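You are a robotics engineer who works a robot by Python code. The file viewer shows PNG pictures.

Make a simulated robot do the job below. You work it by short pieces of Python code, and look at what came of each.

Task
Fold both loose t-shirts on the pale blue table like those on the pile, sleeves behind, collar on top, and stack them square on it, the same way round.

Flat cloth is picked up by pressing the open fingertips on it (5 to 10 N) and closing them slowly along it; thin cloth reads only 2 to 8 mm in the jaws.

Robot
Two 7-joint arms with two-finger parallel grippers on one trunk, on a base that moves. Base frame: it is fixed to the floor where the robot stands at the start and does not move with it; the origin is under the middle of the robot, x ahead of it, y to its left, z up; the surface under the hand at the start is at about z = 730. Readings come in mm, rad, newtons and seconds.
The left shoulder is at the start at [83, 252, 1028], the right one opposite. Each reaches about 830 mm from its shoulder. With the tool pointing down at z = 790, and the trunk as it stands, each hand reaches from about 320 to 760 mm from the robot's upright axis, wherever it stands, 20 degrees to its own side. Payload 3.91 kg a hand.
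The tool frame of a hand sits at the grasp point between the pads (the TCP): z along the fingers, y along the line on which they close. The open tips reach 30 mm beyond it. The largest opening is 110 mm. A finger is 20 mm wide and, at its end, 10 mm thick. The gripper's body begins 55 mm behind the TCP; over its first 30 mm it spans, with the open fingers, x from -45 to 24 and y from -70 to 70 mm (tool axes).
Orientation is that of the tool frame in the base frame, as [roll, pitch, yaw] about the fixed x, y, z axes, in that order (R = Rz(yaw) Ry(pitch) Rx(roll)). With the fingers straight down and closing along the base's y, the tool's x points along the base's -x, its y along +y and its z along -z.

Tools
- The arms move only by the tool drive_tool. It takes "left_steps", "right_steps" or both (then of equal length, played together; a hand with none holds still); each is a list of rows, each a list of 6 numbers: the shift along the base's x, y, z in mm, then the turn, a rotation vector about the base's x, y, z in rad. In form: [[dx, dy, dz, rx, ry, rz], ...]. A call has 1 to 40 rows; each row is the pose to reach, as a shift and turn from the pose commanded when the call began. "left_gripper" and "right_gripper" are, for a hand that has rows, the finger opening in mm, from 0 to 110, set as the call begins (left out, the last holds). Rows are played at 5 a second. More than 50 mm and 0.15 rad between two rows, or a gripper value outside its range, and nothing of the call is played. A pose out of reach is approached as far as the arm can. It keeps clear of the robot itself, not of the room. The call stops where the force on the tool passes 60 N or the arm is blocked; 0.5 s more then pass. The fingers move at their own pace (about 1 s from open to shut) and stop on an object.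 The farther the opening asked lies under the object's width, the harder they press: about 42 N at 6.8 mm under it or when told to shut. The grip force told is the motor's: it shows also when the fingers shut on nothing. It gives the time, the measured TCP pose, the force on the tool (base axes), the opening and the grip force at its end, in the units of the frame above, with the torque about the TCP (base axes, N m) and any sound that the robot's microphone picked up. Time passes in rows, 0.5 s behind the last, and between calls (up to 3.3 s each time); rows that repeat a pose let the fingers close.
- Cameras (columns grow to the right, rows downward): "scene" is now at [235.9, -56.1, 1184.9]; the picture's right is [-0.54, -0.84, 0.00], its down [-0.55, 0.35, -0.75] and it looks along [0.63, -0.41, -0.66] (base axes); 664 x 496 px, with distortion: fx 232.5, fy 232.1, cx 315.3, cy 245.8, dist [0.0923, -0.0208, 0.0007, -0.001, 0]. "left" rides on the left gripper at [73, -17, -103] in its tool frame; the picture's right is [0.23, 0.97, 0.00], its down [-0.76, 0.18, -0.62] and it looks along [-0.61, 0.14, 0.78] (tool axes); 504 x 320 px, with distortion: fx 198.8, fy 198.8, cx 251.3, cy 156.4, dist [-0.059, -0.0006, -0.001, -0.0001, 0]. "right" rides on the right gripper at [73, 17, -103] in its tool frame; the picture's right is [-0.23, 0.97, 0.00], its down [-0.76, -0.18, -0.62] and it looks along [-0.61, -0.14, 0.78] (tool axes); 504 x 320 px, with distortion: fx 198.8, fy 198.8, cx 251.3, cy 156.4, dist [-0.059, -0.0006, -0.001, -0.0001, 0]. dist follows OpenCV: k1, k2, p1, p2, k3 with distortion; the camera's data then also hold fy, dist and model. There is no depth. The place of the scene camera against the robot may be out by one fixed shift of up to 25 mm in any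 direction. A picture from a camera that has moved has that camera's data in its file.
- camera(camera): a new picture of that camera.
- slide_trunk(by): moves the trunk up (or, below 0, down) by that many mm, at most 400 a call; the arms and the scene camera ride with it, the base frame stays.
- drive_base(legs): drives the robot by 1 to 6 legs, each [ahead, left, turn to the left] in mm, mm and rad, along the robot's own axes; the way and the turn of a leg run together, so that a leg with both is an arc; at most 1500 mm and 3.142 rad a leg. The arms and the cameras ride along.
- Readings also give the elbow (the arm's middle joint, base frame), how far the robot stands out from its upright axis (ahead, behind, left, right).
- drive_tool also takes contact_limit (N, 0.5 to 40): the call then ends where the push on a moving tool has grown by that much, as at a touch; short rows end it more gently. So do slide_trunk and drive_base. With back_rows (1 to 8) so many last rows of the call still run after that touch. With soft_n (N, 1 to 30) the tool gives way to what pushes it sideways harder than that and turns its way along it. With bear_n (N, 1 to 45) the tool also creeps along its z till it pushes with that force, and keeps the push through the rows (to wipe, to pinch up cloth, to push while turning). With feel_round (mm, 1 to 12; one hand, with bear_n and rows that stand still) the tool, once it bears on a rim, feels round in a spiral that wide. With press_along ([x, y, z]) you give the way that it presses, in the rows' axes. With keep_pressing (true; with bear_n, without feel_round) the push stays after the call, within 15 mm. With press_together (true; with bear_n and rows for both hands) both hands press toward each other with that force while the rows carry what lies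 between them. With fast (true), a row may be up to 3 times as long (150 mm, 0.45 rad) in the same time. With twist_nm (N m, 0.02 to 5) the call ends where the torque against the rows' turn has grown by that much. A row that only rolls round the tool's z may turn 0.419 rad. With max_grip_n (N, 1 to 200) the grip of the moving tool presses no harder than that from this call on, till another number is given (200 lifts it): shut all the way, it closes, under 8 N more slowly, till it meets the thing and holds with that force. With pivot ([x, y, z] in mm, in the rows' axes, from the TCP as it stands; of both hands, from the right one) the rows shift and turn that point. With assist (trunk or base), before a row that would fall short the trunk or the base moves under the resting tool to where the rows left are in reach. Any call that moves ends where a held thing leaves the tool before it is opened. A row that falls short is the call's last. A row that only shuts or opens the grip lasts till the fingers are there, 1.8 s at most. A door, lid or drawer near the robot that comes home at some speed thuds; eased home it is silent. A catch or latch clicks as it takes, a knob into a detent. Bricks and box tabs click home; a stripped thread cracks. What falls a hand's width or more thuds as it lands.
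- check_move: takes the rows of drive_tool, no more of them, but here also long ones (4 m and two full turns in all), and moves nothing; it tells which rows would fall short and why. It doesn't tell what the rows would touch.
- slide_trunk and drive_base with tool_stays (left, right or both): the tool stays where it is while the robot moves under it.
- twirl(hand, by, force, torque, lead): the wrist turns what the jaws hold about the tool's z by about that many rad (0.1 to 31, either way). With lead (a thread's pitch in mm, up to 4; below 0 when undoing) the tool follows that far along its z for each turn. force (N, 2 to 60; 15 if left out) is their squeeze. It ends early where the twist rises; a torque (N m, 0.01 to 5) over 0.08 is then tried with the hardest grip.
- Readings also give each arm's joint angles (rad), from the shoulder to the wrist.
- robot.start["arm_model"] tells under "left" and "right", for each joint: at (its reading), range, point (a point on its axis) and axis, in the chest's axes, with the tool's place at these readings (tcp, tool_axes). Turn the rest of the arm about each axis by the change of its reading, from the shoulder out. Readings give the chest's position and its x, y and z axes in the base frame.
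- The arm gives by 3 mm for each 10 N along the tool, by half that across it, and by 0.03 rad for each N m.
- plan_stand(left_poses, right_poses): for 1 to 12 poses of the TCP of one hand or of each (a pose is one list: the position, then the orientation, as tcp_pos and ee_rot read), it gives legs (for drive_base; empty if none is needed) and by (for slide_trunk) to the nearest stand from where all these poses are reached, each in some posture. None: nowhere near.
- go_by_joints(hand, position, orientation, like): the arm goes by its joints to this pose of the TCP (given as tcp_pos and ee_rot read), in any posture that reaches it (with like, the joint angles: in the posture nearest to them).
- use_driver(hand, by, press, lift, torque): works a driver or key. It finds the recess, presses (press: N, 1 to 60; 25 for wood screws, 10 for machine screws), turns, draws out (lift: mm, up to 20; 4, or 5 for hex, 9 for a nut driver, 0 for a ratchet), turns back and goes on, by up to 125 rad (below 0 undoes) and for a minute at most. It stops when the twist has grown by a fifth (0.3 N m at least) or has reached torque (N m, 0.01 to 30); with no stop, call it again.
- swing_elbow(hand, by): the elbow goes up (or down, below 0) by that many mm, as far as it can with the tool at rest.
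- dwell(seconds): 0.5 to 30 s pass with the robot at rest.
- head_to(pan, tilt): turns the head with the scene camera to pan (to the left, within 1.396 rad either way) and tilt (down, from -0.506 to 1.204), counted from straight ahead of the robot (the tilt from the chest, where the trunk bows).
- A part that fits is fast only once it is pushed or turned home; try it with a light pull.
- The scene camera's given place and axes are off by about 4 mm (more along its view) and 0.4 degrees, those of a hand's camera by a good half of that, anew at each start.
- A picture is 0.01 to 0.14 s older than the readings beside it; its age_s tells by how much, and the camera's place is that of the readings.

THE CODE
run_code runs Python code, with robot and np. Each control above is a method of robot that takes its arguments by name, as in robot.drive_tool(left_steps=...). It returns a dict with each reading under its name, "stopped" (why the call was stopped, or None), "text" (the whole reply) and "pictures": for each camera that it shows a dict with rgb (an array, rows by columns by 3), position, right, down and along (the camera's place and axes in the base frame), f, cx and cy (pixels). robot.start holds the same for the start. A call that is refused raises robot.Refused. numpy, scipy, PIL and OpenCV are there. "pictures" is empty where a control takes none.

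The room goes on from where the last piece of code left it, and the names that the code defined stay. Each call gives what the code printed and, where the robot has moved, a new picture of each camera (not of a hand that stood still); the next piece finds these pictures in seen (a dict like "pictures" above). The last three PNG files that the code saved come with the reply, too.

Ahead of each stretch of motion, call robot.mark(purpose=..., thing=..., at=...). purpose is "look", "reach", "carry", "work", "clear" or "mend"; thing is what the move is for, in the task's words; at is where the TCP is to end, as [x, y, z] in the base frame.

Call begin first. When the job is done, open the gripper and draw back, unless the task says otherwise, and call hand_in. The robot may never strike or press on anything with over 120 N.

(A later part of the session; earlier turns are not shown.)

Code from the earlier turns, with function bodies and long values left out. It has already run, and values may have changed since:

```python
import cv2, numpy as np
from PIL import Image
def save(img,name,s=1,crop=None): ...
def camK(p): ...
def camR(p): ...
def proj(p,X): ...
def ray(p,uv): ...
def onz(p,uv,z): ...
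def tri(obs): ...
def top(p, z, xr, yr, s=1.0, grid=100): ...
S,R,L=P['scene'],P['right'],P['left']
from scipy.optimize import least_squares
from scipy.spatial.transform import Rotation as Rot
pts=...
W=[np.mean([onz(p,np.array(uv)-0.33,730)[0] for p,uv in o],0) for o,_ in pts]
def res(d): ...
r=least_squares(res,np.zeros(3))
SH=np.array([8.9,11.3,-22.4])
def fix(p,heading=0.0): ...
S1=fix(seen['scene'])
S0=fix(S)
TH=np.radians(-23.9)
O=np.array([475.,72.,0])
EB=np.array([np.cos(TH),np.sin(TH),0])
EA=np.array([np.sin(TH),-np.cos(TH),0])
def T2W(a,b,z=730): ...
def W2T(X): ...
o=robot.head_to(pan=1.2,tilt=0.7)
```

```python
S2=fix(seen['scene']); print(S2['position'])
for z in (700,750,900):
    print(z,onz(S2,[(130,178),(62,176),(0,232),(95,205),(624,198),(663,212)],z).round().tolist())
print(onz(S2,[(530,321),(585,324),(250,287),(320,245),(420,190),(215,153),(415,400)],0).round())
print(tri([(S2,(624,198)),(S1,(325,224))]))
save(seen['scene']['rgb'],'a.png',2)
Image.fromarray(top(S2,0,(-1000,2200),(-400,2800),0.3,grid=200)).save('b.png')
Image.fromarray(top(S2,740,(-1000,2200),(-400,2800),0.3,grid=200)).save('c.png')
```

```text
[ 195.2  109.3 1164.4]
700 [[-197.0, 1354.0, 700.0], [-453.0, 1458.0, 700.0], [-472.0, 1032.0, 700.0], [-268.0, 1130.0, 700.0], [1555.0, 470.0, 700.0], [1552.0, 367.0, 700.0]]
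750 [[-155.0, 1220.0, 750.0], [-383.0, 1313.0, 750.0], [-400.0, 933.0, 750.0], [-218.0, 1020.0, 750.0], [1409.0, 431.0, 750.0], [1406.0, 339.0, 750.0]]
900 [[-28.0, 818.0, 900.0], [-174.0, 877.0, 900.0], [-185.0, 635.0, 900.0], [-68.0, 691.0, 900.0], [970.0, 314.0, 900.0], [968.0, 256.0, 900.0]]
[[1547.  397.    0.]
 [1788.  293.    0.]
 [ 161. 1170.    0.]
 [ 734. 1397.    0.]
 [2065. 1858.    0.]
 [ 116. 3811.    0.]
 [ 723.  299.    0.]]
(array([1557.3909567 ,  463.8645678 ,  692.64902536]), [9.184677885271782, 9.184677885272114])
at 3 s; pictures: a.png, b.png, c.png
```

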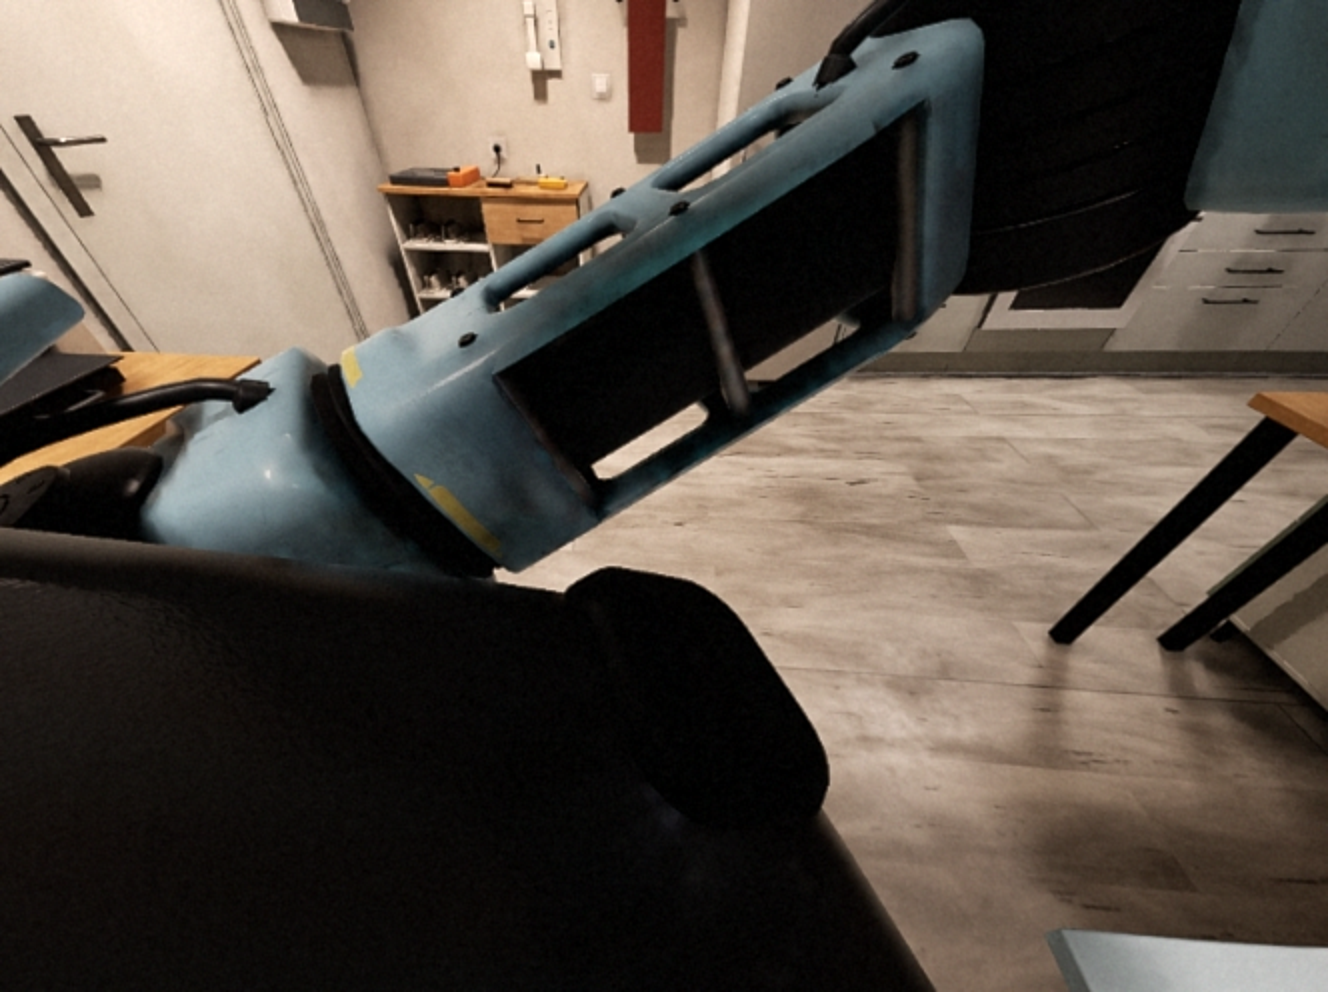

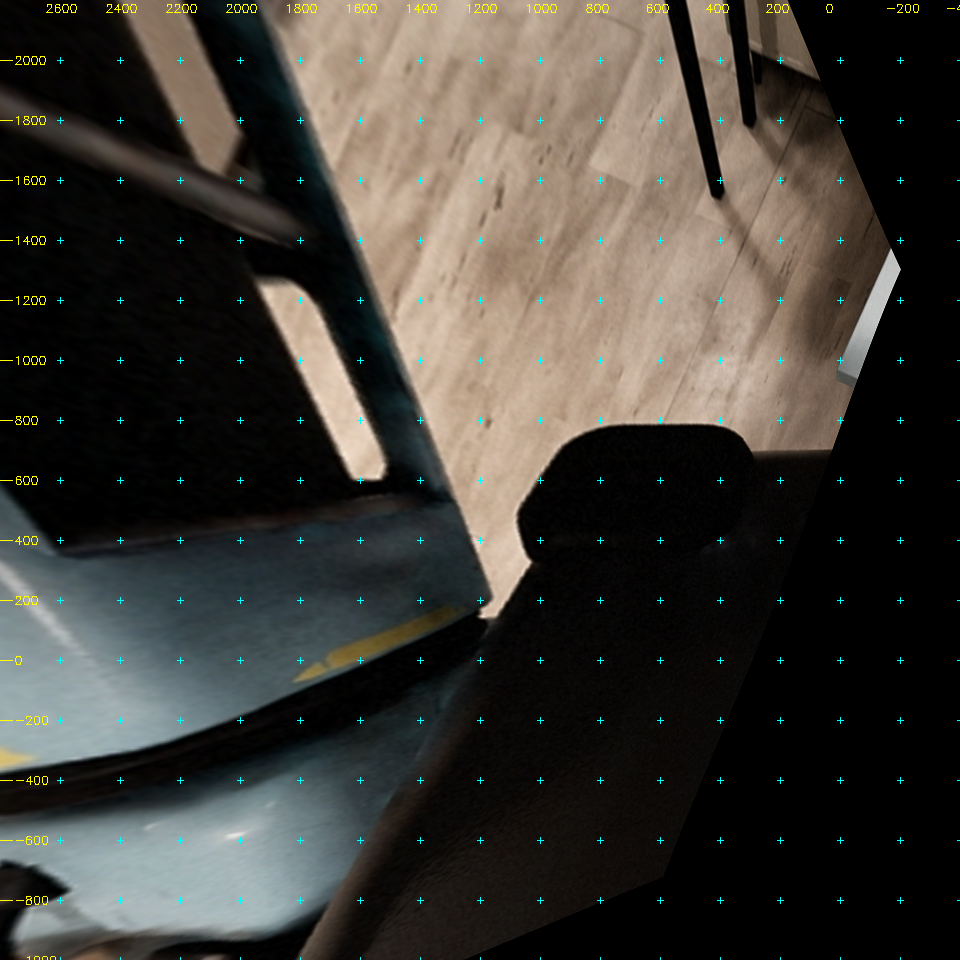

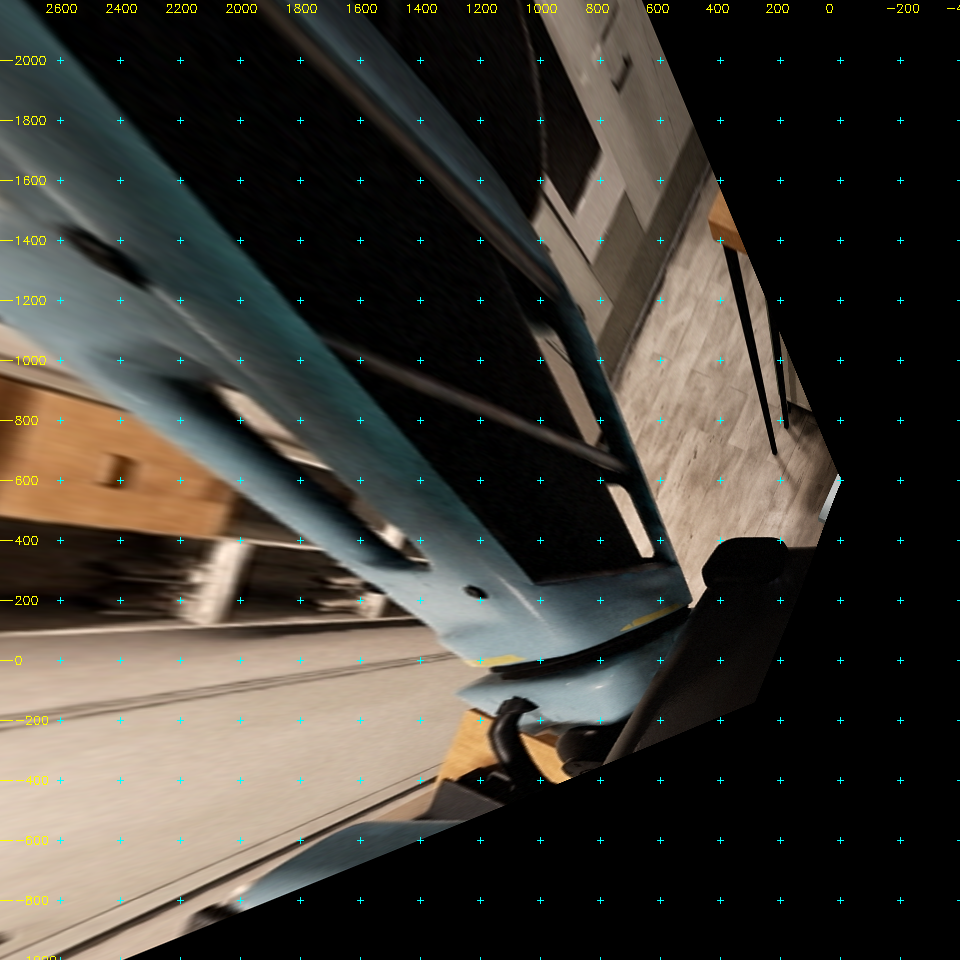

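```python
ST=dict(o)
def upd(o):
    global ST
    ST=o; return o
def brief(o,hands=('left','right')):
    s=f"t={o['time']} stopped={o['stopped']} base={np.round(o['robot x, y, heading'],3).tolist()}"
    for h in hands:
        if h+'_tcp_pos' in o:
            s+=f"\n {h}: T={W2T(o[h+'_tcp_pos']).round(1).tolist()} rot={np.round(o[h+'_ee_rot'],3).tolist()} F={np.round(o[h+'_contact_force'],1).tolist()} w={o[h+'_gripper_width']} g={o[h+'_grip_force']} q={np.round(o[h+'_joint angles'],2).tolist()} elbowT={W2T(o[h+'_elbow']).round().tolist()}"
    print(s)
def twist(p0,p1):
    th=p1[2]-p0[2]; c,s=np.cos(p0[2]),np.sin(p0[2])
    d=np.array([[c,s],[-s,c]])@(np.array(p1[:2])-np.array(p0[:2]))
    if abs(th)<1e-6: return [float(d[0]),float(d[1]),0.0]
    V=np.array([[np.sin(th),-(1-np.cos(th))],[1-np.cos(th),np.sin(th)]])/th
    v=np.linalg.solve(V,d); return [float(v[0]),float(v[1]),float(th)]
def simleg(p0,l,n=50):
    p=np.array(p0,float);out=[]
    for i in range(n):
        h=p[2]+l[2]/n/2;c,s=np.cos(h),np.sin(h)
        p=p+np.array([c*l[0]-s*l[1],s*l[0]+c*l[1],l[2]])/n; out.append(p)
    return np.array(out)
HD=TH-np.pi/2
p0=np.array(ST['robot x, y, heading']); p1=[*T2W(-270,-320)[:2],-0.75]; p2=[*T2W(-420,130)[:2],HD]
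l1,l2=twist(p0,p1),twist(p1,p2); print(l1,l2)
path=np.r_[simleg(p0,l1),simleg(p1,l2)]
tp=W2T(np.c_[path[:,:2],np.zeros(100)])
print(np.c_[tp[::8,:2],np.hypot(np.maximum(-tp[::8,0],0),np.maximum(-tp[::8,1],0))].round())
n=8
rows=[[-90*k/n,350*k/n,-20*k/n,0,0,0] for k in range(1,n+1)]
print(robot.check_move(left_steps=rows)['text'])
```

```text
[109.61759292811783, 537.4909003236111, -0.745] [148.1979654771911, 483.85361708458294, -1.2379300180215413]
[[ 248. -408.  408.]
 [ 161. -420.  420.]
 [  74. -422.  422.]
 [ -14. -413.  413.]
 [ -99. -394.  406.]
 [-182. -364.  407.]
 [-261. -326.  417.]
 [-323. -274.  424.]
 [-373. -210.  428.]
 [-410. -138.  433.]
 [-432.  -60.  436.]
 [-438.   20.  438.]
 [-428.  101.  428.]]
every row is in reach
at 3 s; pictures: scene
```

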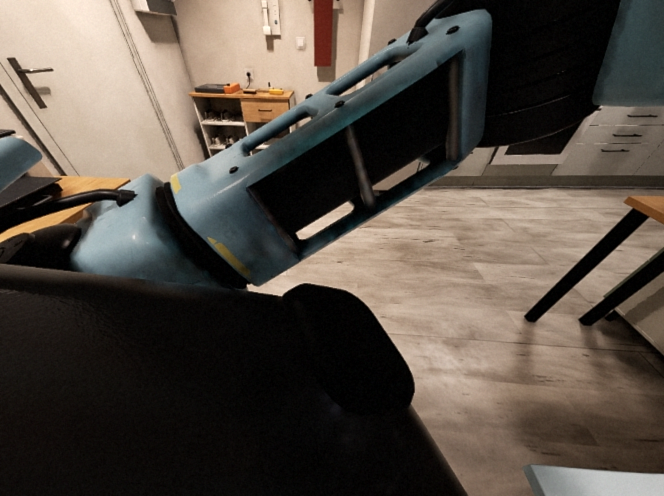

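```python
robot.mark(purpose='reach',thing='red t-shirt (stand at the long side of the table)',at=(T2W(-420+341,130+310,997)).round().tolist())
o=upd(robot.drive_tool(left_steps=rows,left_gripper=40)); brief(o); print(o['stands out'])
o=upd(robot.head_to(pan=0.35,tilt=0.3))
o=upd(robot.drive_base(legs=[l1,l2])); brief(o); print(o['text'])
```

```text
t=5.2 stopped=None base=[-1.3, -0.2, -0.005]
 left: T=[-164.3, -219.3, 997.1] rot=[-3.135, 0.0, -3.135] F=[-0.2, 0.2, 0.0] w=39.8 g=0.0 q=[2.52, 1.28, -1.35, 2.33, -1.09, 1.89, -1.99] elbowT=[-335.0, -453.0, 1077.0]
 right: T=[461.9, 25.1, 995.9] rot=[3.141, 0.009, -3.135] F=[0.0, 0.1, -0.1] w=110.0 g=0.0 q=[2.75, 1.48, -1.54, 2.37, 2.06, -1.94, 0.98] elbowT=[736.0, -49.0, 1062.0]
[390.0, 320.0, 630.0, 650.0]
t=16.2 stopped=None base=[767.8, 398.3, -1.987]
 left: T=[-74.5, 444.6, 997.3] rot=[-3.138, -0.002, 1.157] F=[0.2, -0.1, -0.1] w=39.8 g=0.0 q=[2.52, 1.27, -1.35, 2.33, -1.09, 1.89, -1.99] elbowT=[-216.0, 696.0, 1077.0]
 right: T=[-107.2, -226.2, 995.8] rot=[-3.14, 0.009, 1.157] F=[0.0, -0.1, -0.2] w=110.0 g=0.0 q=[2.75, 1.48, -1.54, 2.37, 2.06, -1.94, 0.98] elbowT=[-286.0, -446.0, 1062.0]
time: 16.2
left_tcp_pos: [911.7, -40.0, 997.3]
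left_ee_rot: [-3.138, -0.002, 1.157]
left_contact_force: [0.2, -0.1, -0.1]
left_wrist_torque: [0.01, 0.02, 0.0]
left_gripper_width: 39.8
left_grip_force: 0.0
left_joint angles: [2.519, 1.274, -1.347, 2.327, -1.091, 1.888, -1.99]
left_elbow: [1198.9, -12.1, 1076.8]
right_tcp_pos: [311.6, 261.7, 995.8]
right_ee_rot: [-3.14, 0.009, 1.157]
right_contact_force: [0.0, -0.1, -0.2]
right_wrist_torque: [0.01, 0.0, 0.0]
right_gripper_width: 110.0
right_grip_force: 0.0
right_joint angles: [2.749, 1.478, -1.543, 2.372, 2.059, -1.936, 0.979]
right_elbow: [183.0, 514.0, 1061.9]
trunk travel left (down, up): [-288.0, 226.0]
robot x, y, heading: [767.8, 398.3, -1.987]
stands out: [390.0, 320.0, 630.0, 650.0]
chest position: [740.7, 338.0, 1039.4]
chest axes: [[-0.3378, -0.7548, -0.5623], [0.9128, -0.4084, -0.0003], [-0.2294, -0.5134, 0.8269]]
head pan, tilt: [0.353, 0.298]
cut short: leg 2
at 16 s; pictures: scene, right, left
```

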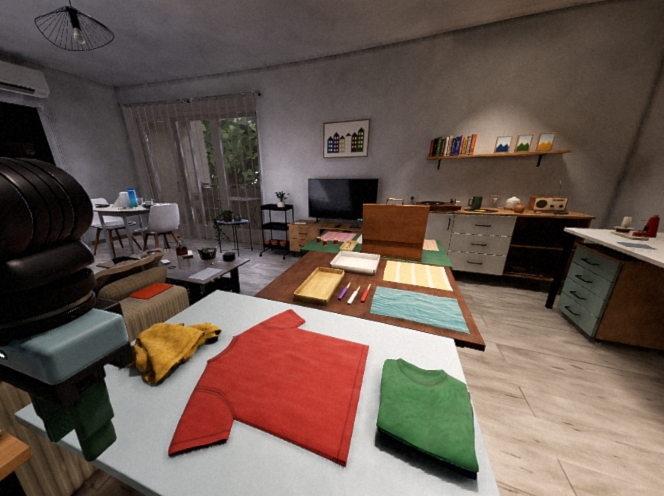

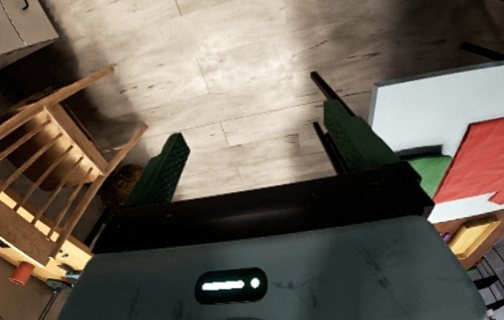

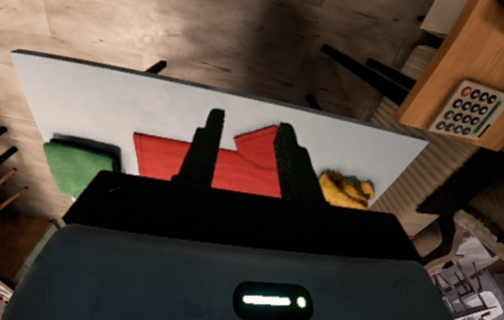

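```python
def topT(p,z,ar,br,s=1.0,grid=100):
    # up = +a (away from robot), left = +b
    q=dict(p); q['position']=W2T(p['position'])
    for k in ('right','down','along'):
        v=np.array(p[k]); q[k]=np.array([v@EA,v@EB,v[2]])
    return top(q,z,ar,br,s,grid)
def sc(p=None):
    p=p or seen['scene']; return fix(p,ST['robot x, y, heading'][2])
def pT(p,uv,z=730): return W2T(onz(p,uv,z))
S3=sc(); L3=seen['left']; R3=seen['right']
print(W2T(S3['position']))
Image.fromarray(topT(S3,730,(-100,650),(-100,1050),1.2)).save('a.png')
Image.fromarray(topT(L3,730,(-500,650),(-100,1300),1.0)).save('b.png')
save(S3['rgb'],'c.png',3,(0,270,520,496))
```

```text
[-148.40951935  186.83021568 1209.6       ]
at 16 s; pictures: a.png, b.png, c.png
```

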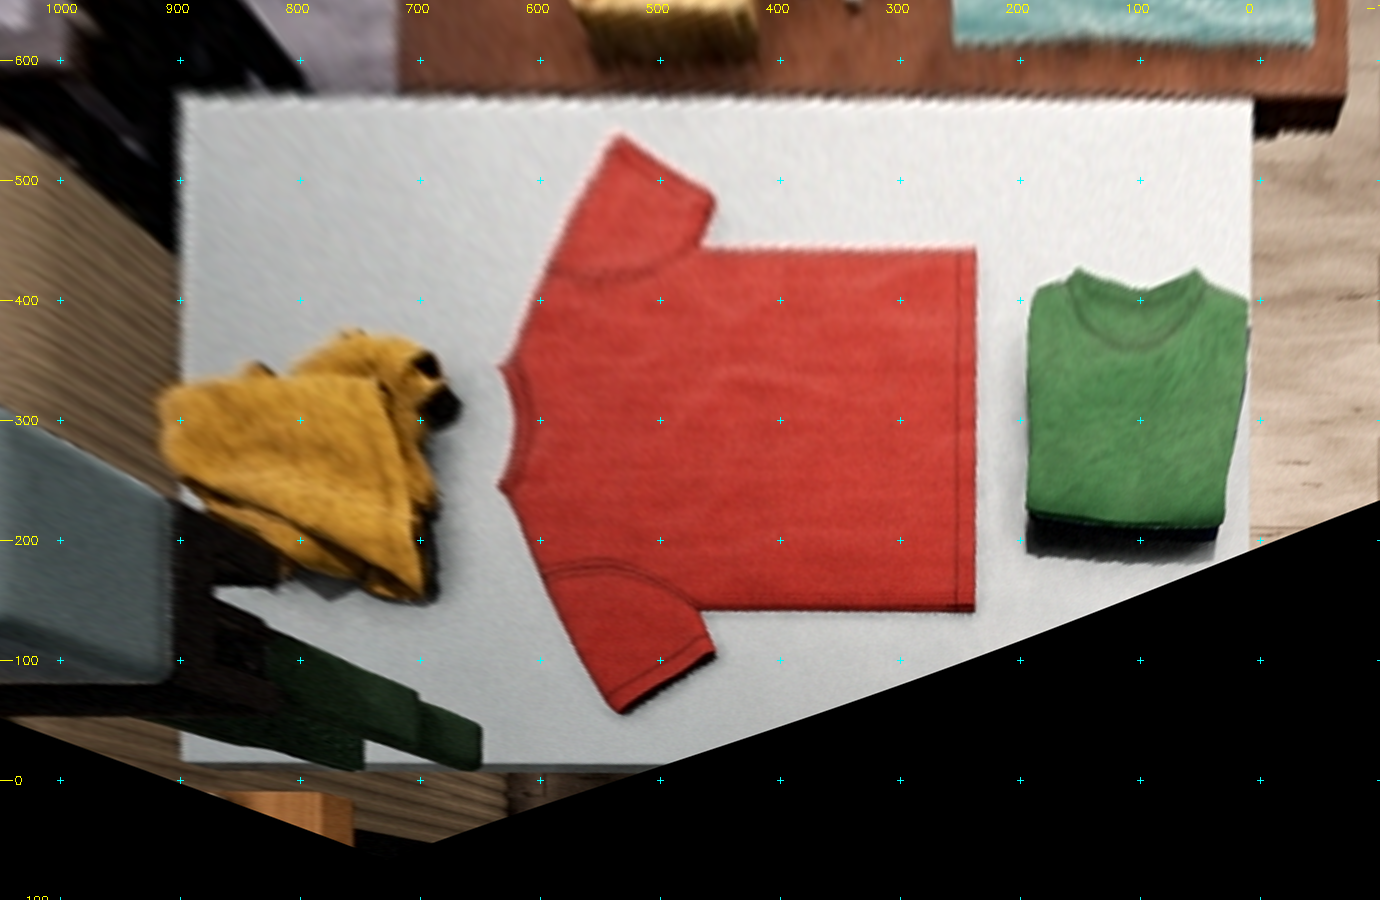

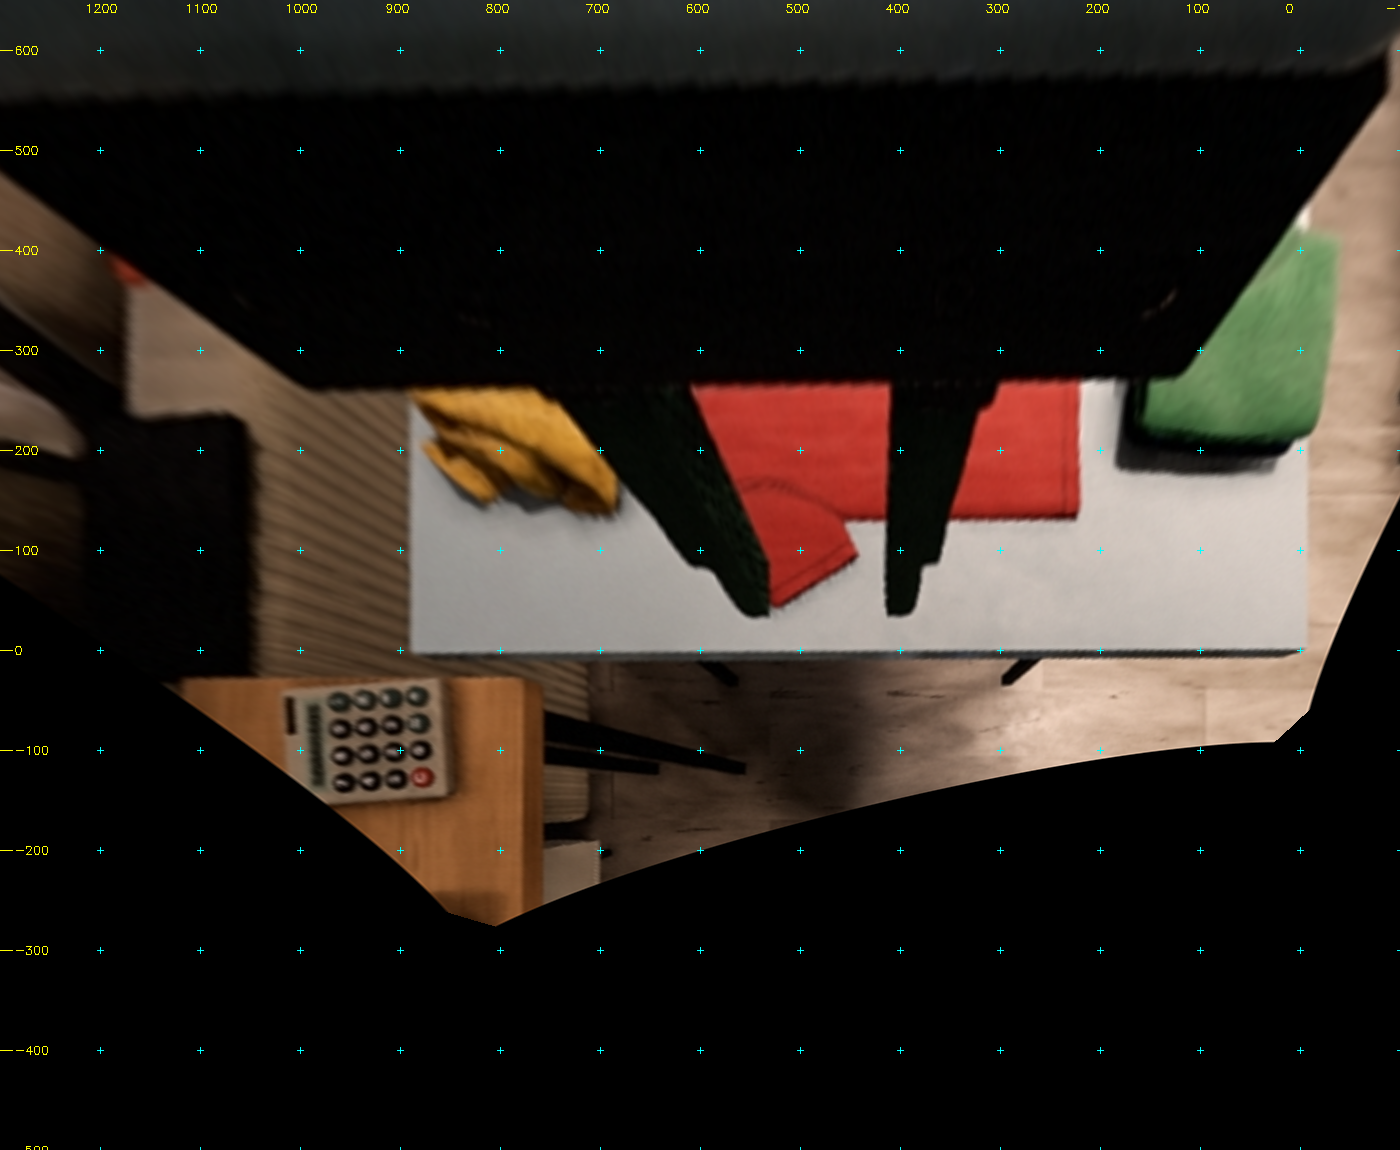

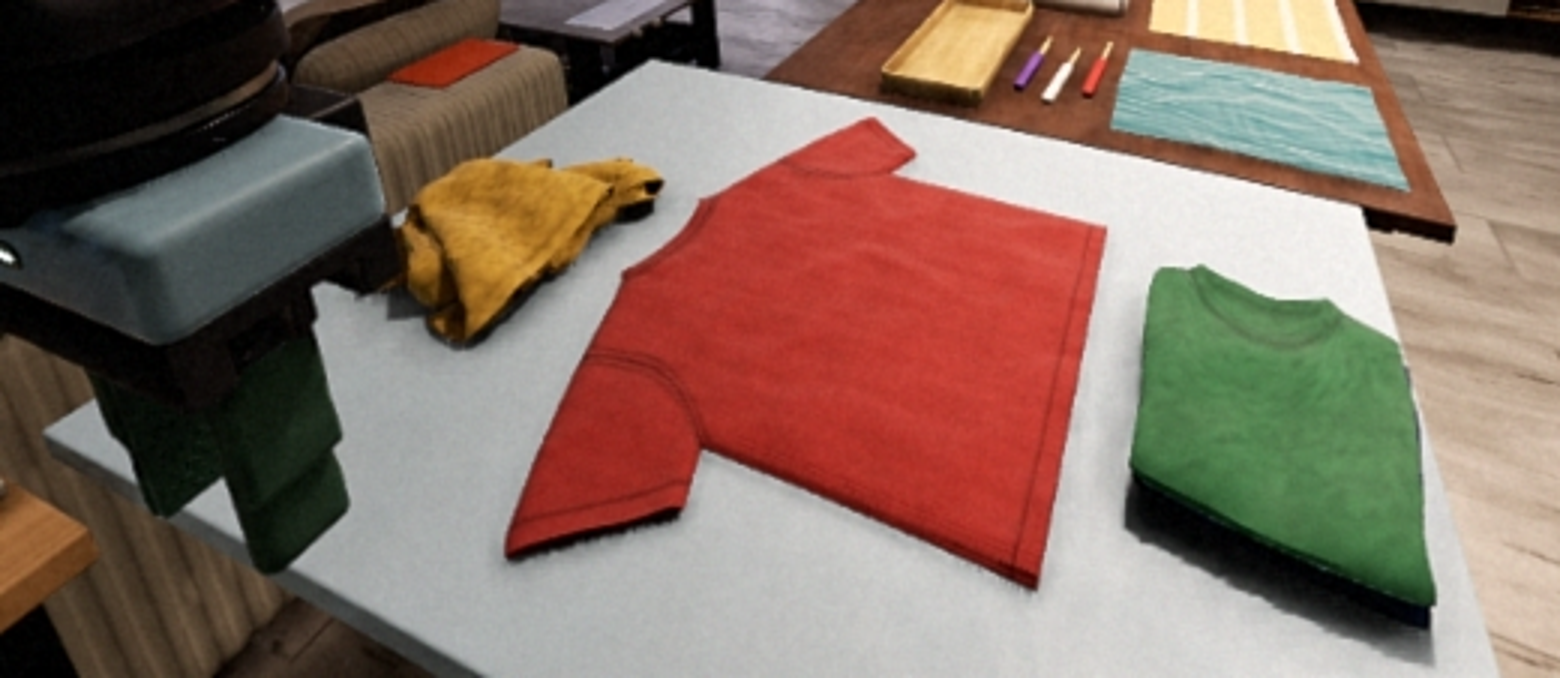

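```python
robot.mark(purpose='look',thing='desk on the left, for elbow room',at=ST['left_tcp_pos'].tolist() if hasattr(ST['left_tcp_pos'],'tolist') else ST['left_tcp_pos'])
o=upd(robot.head_to(pan=1.3,tilt=0.45))
```

```text
at 18 s; pictures: scene
```

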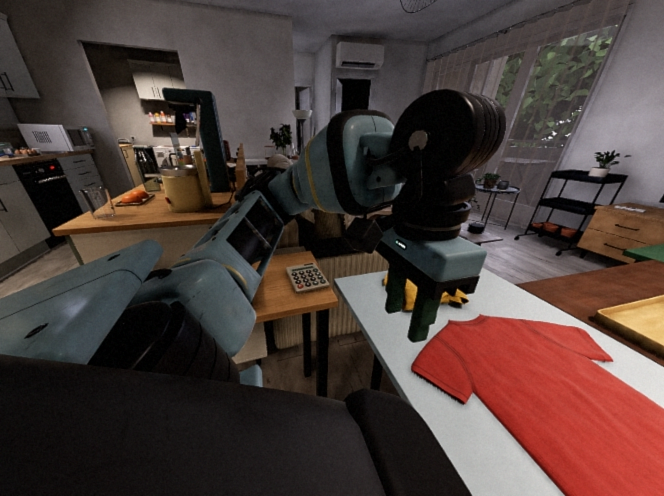

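```python
RTW=np.c_[EA,EB,[0,0,1]]   # table axes -> world
def Rt(yaw=0.0,tilt_a=0.0,tilt_b=0.0):
    """tool orientation (world matrix). yaw: turn about z from the home pose (camera toward the robot, jaws closing along b).
    tilt_a>0: fingertips point toward +a; tilt_b>0: fingertips point toward +b (deg)."""
    R0=np.diag([-1.,1,-1])
    Rm=Rot.from_rotvec([np.radians(tilt_b),-np.radians(tilt_a),0]).as_matrix()@Rot.from_euler('z',yaw,degrees=True).as_matrix()@R0
    return RTW@Rm
def pose(a,b,z,Rm): return [*T2W(a,b,z),*Rot.from_matrix(Rm).as_euler('xyz')]
def baseT(o=None):
    o=o or ST; x,y,h=o['robot x, y, heading']; t=W2T([x,y,0]); return np.array([t[0],t[1],h-HD])
print(baseT())
for yl,yr in ((90,-90),(90,90),(0,0)):
  for amax in (430,470,500):
    r=robot.plan_stand(left_poses=[pose(amax,510,760,Rt(yl)),pose(60,510,760,Rt(yl))],right_poses=[pose(425,240,760,Rt(yr)),pose(130,240,760,Rt(yr))])
    print(yl,yr,amax,r['text'] if r else r)
```

```text
[-4.16946522e+02  1.35495858e+02  9.30018022e-04]
90 -90 430 legs: [[300.0, 300.0, 0.0]]
by: 100.0
90 -90 470 legs: [[300.0, 300.0, 0.0]]
by: 100.0
90 -90 500 legs: [[300.0, 300.0, 0.0]]
by: 100.0
90 90 430 legs: [[300.0, 300.0, 0.0]]
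by: 100.0
90 90 470 legs: [[300.0, 300.0, 0.0]]
by: 100.0
90 90 500 legs: [[300.0, 300.0, 0.0]]
by: 100.0
0 0 430 legs: [[300.0, 300.0, 0.0]]
by: 100.0
0 0 470 legs: [[300.0, 300.0, 0.0]]
by: 100.0
0 0 500 legs: [[300.0, 300.0, 0.0]]
by: 100.0
at 18 s; pictures: scene
```

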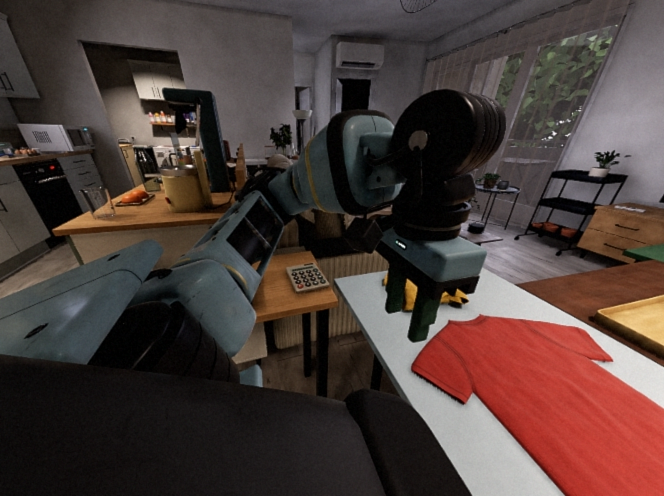

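```python
S4=sc()
robot.mark(purpose='look',thing='gap between the robot and the table',at=list(map(float,ST['left_tcp_pos'])))
o=upd(robot.head_to(pan=0.0,tilt=1.2))
S5=sc(robot.camera(camera='scene')['pictures']['scene'])
print(W2T(S5['position']),S5['along'])
save(S5['rgb'],'a.png',2)
AM=robot.start['arm_model']
def fk_chest(h,q):
    m=AM[h]; Rr=np.eye(3); t=np.zeros(3); pts=[];axs=[]
    for i in range(7):
        ax=np.array(m['axis'][i]);ax=ax/np.linalg.norm(ax);p=np.array(m['point'][i])
        pts.append(Rr@p+t);axs.append(Rr@ax)
        Ri=Rot.from_rotvec(ax*(q[i]-m['at'][i])).as_matrix()
        t=t+Rr@(p-Ri@p); Rr=Rr@Ri
    return Rr@np.array(m['tcp'])+t, Rr@np.array(m['tool_axes']).T, np.array(pts),np.array(axs)
def chest(o=None):
    o=o or ST; return np.array(o['chest position']),np.array(o['chest axes']).T
for h in ('left','right'):
    p,Rm,pts,axs=fk_chest(h,ST[h+'_joint angles']); c,C=chest()
    print(h,(C@p+c).round(1),ST[h+'_tcp_pos'],Rot.from_matrix(C@Rm).as_euler('xyz').round(3),(C@pts[3]+c).round(),ST[h+'_elbow'])
    print(np.linalg.norm(pts[3]-pts[1]),np.linalg.norm(pts[5]-pts[3]),np.linalg.norm(p-pts[5]))
```

```text
[-194.14477435  145.89054726 1120.8       ] [-0.148  -0.3329 -0.9313]
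left [911.6 -39.7 997.6] [911.5, -39.8, 997.4] [-3.137 -0.     1.158] [1199.  -12. 1078.] [1198.9, -12.1, 1076.8]
334.12871374567777 308.6146793366128 190.05075867220933
right [311.6 261.4 996.1] [311.4, 261.8, 995.7] [-3.14   0.008  1.157] [ 183.  514. 1062.] [183.0, 514.0, 1061.9]
334.1162818183008 308.6501724910509 190.01518360396747
at 20 s; pictures: scene, a.png
```

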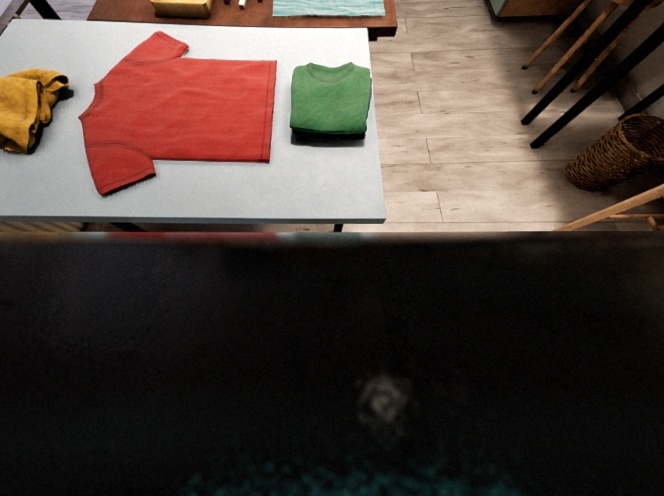

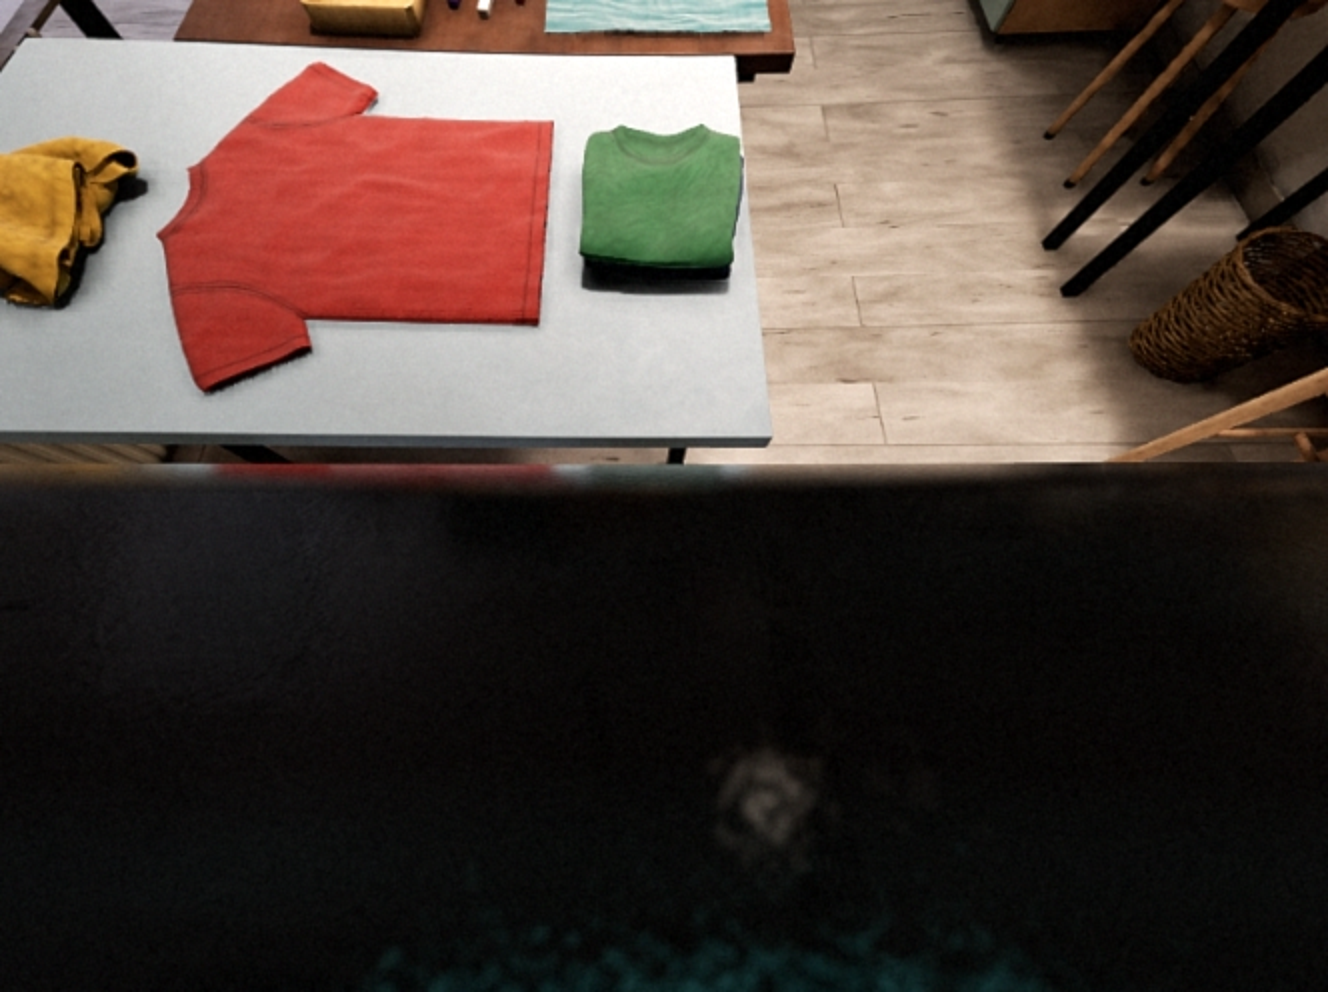

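```python
def goto_base(a,b,dh=0.0,**kw):
    p0=np.array(ST['robot x, y, heading']); l=twist(p0,[*T2W(a,b)[:2],HD+dh])
    o=upd(robot.drive_base(legs=[l],**kw)); return o
robot.mark(purpose='reach',thing='red t-shirt (stand before it)',at=T2W(-325+341,385+310,997).round().tolist())
t0=ST['time']
o=goto_base(-325,385); brief(o); print(baseT(),o['time']-t0,o['text'][-80:])
o=upd(robot.head_to(pan=0.0,tilt=0.8))
```

```text
t=22.7 stopped=None base=[961.4, 211.1, -1.997]
 left: T=[17.8, 693.2, 997.4] rot=[-3.138, -0.002, 1.155] F=[-0.1, 0.0, 0.4] w=39.8 g=0.1 q=[2.52, 1.27, -1.35, 2.33, -1.09, 1.89, -1.99] elbowT=[-124.0, 946.0, 1077.0]
 right: T=[-16.5, 22.5, 995.8] rot=[-3.14, 0.009, 1.154] F=[-0.2, 0.0, -0.3] w=110.0 g=0.1 q=[2.75, 1.48, -1.54, 2.37, 2.06, -1.94, 0.98] elbowT=[-196.0, -196.0, 1062.0]
[-3.24233593e+02  3.88337929e+02 -9.06998198e-03] 2.8999999999999986 9117, -0.411, 0.0007], [-0.2316, -0.5123, 0.827]]
head pan, tilt: [0.002, 1.197]
at 24 s; pictures: scene, right, left
```

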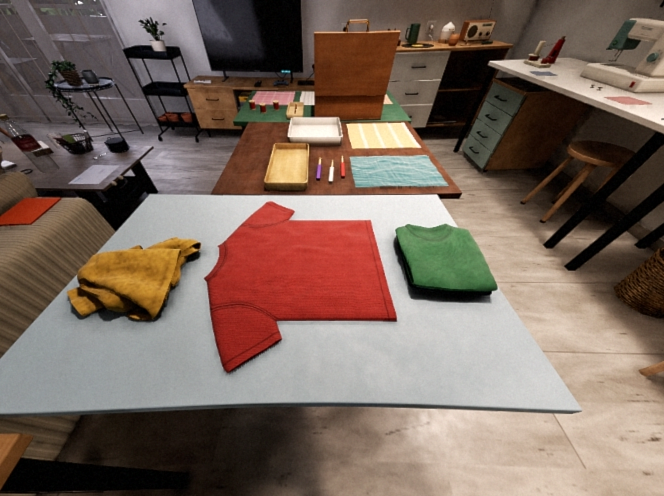

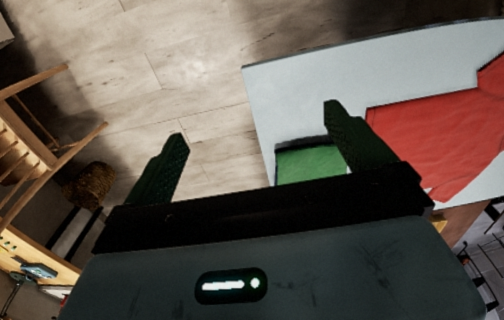

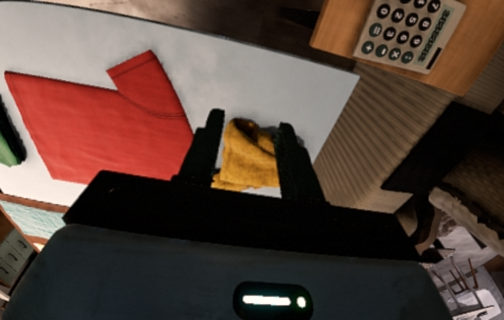

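```python
def shot(cam='scene',n=4):
    ps=[robot.camera(camera=cam)['pictures'][cam] for _ in range(n)]
    p=dict(ps[-1]); p['rgb']=np.mean([q['rgb'].astype(float) for q in ps],0).round().astype(np.uint8); p['heading']=ST['robot x, y, heading'][2]; p['cam']=cam
    return p
S6=shot(); L6=shot('left'); R6=shot('right')
Image.fromarray(topT(sc(S6),730,(-60,620),(-60,960),1.4)).save('a.png')
Image.fromarray(topT(L6,730,(-60,620),(-60,960),1.4)).save('b.png')
Image.fromarray(topT(R6,730,(-60,620),(-60,960),1.4)).save('c.png')
print(W2T(S6['position']), robot.camera(camera='scene')['text'][:100])
```

```text
[ -77.74231481  384.25139231 1176.4       ] taken
at 24 s; pictures: a.png, b.png, c.png
```

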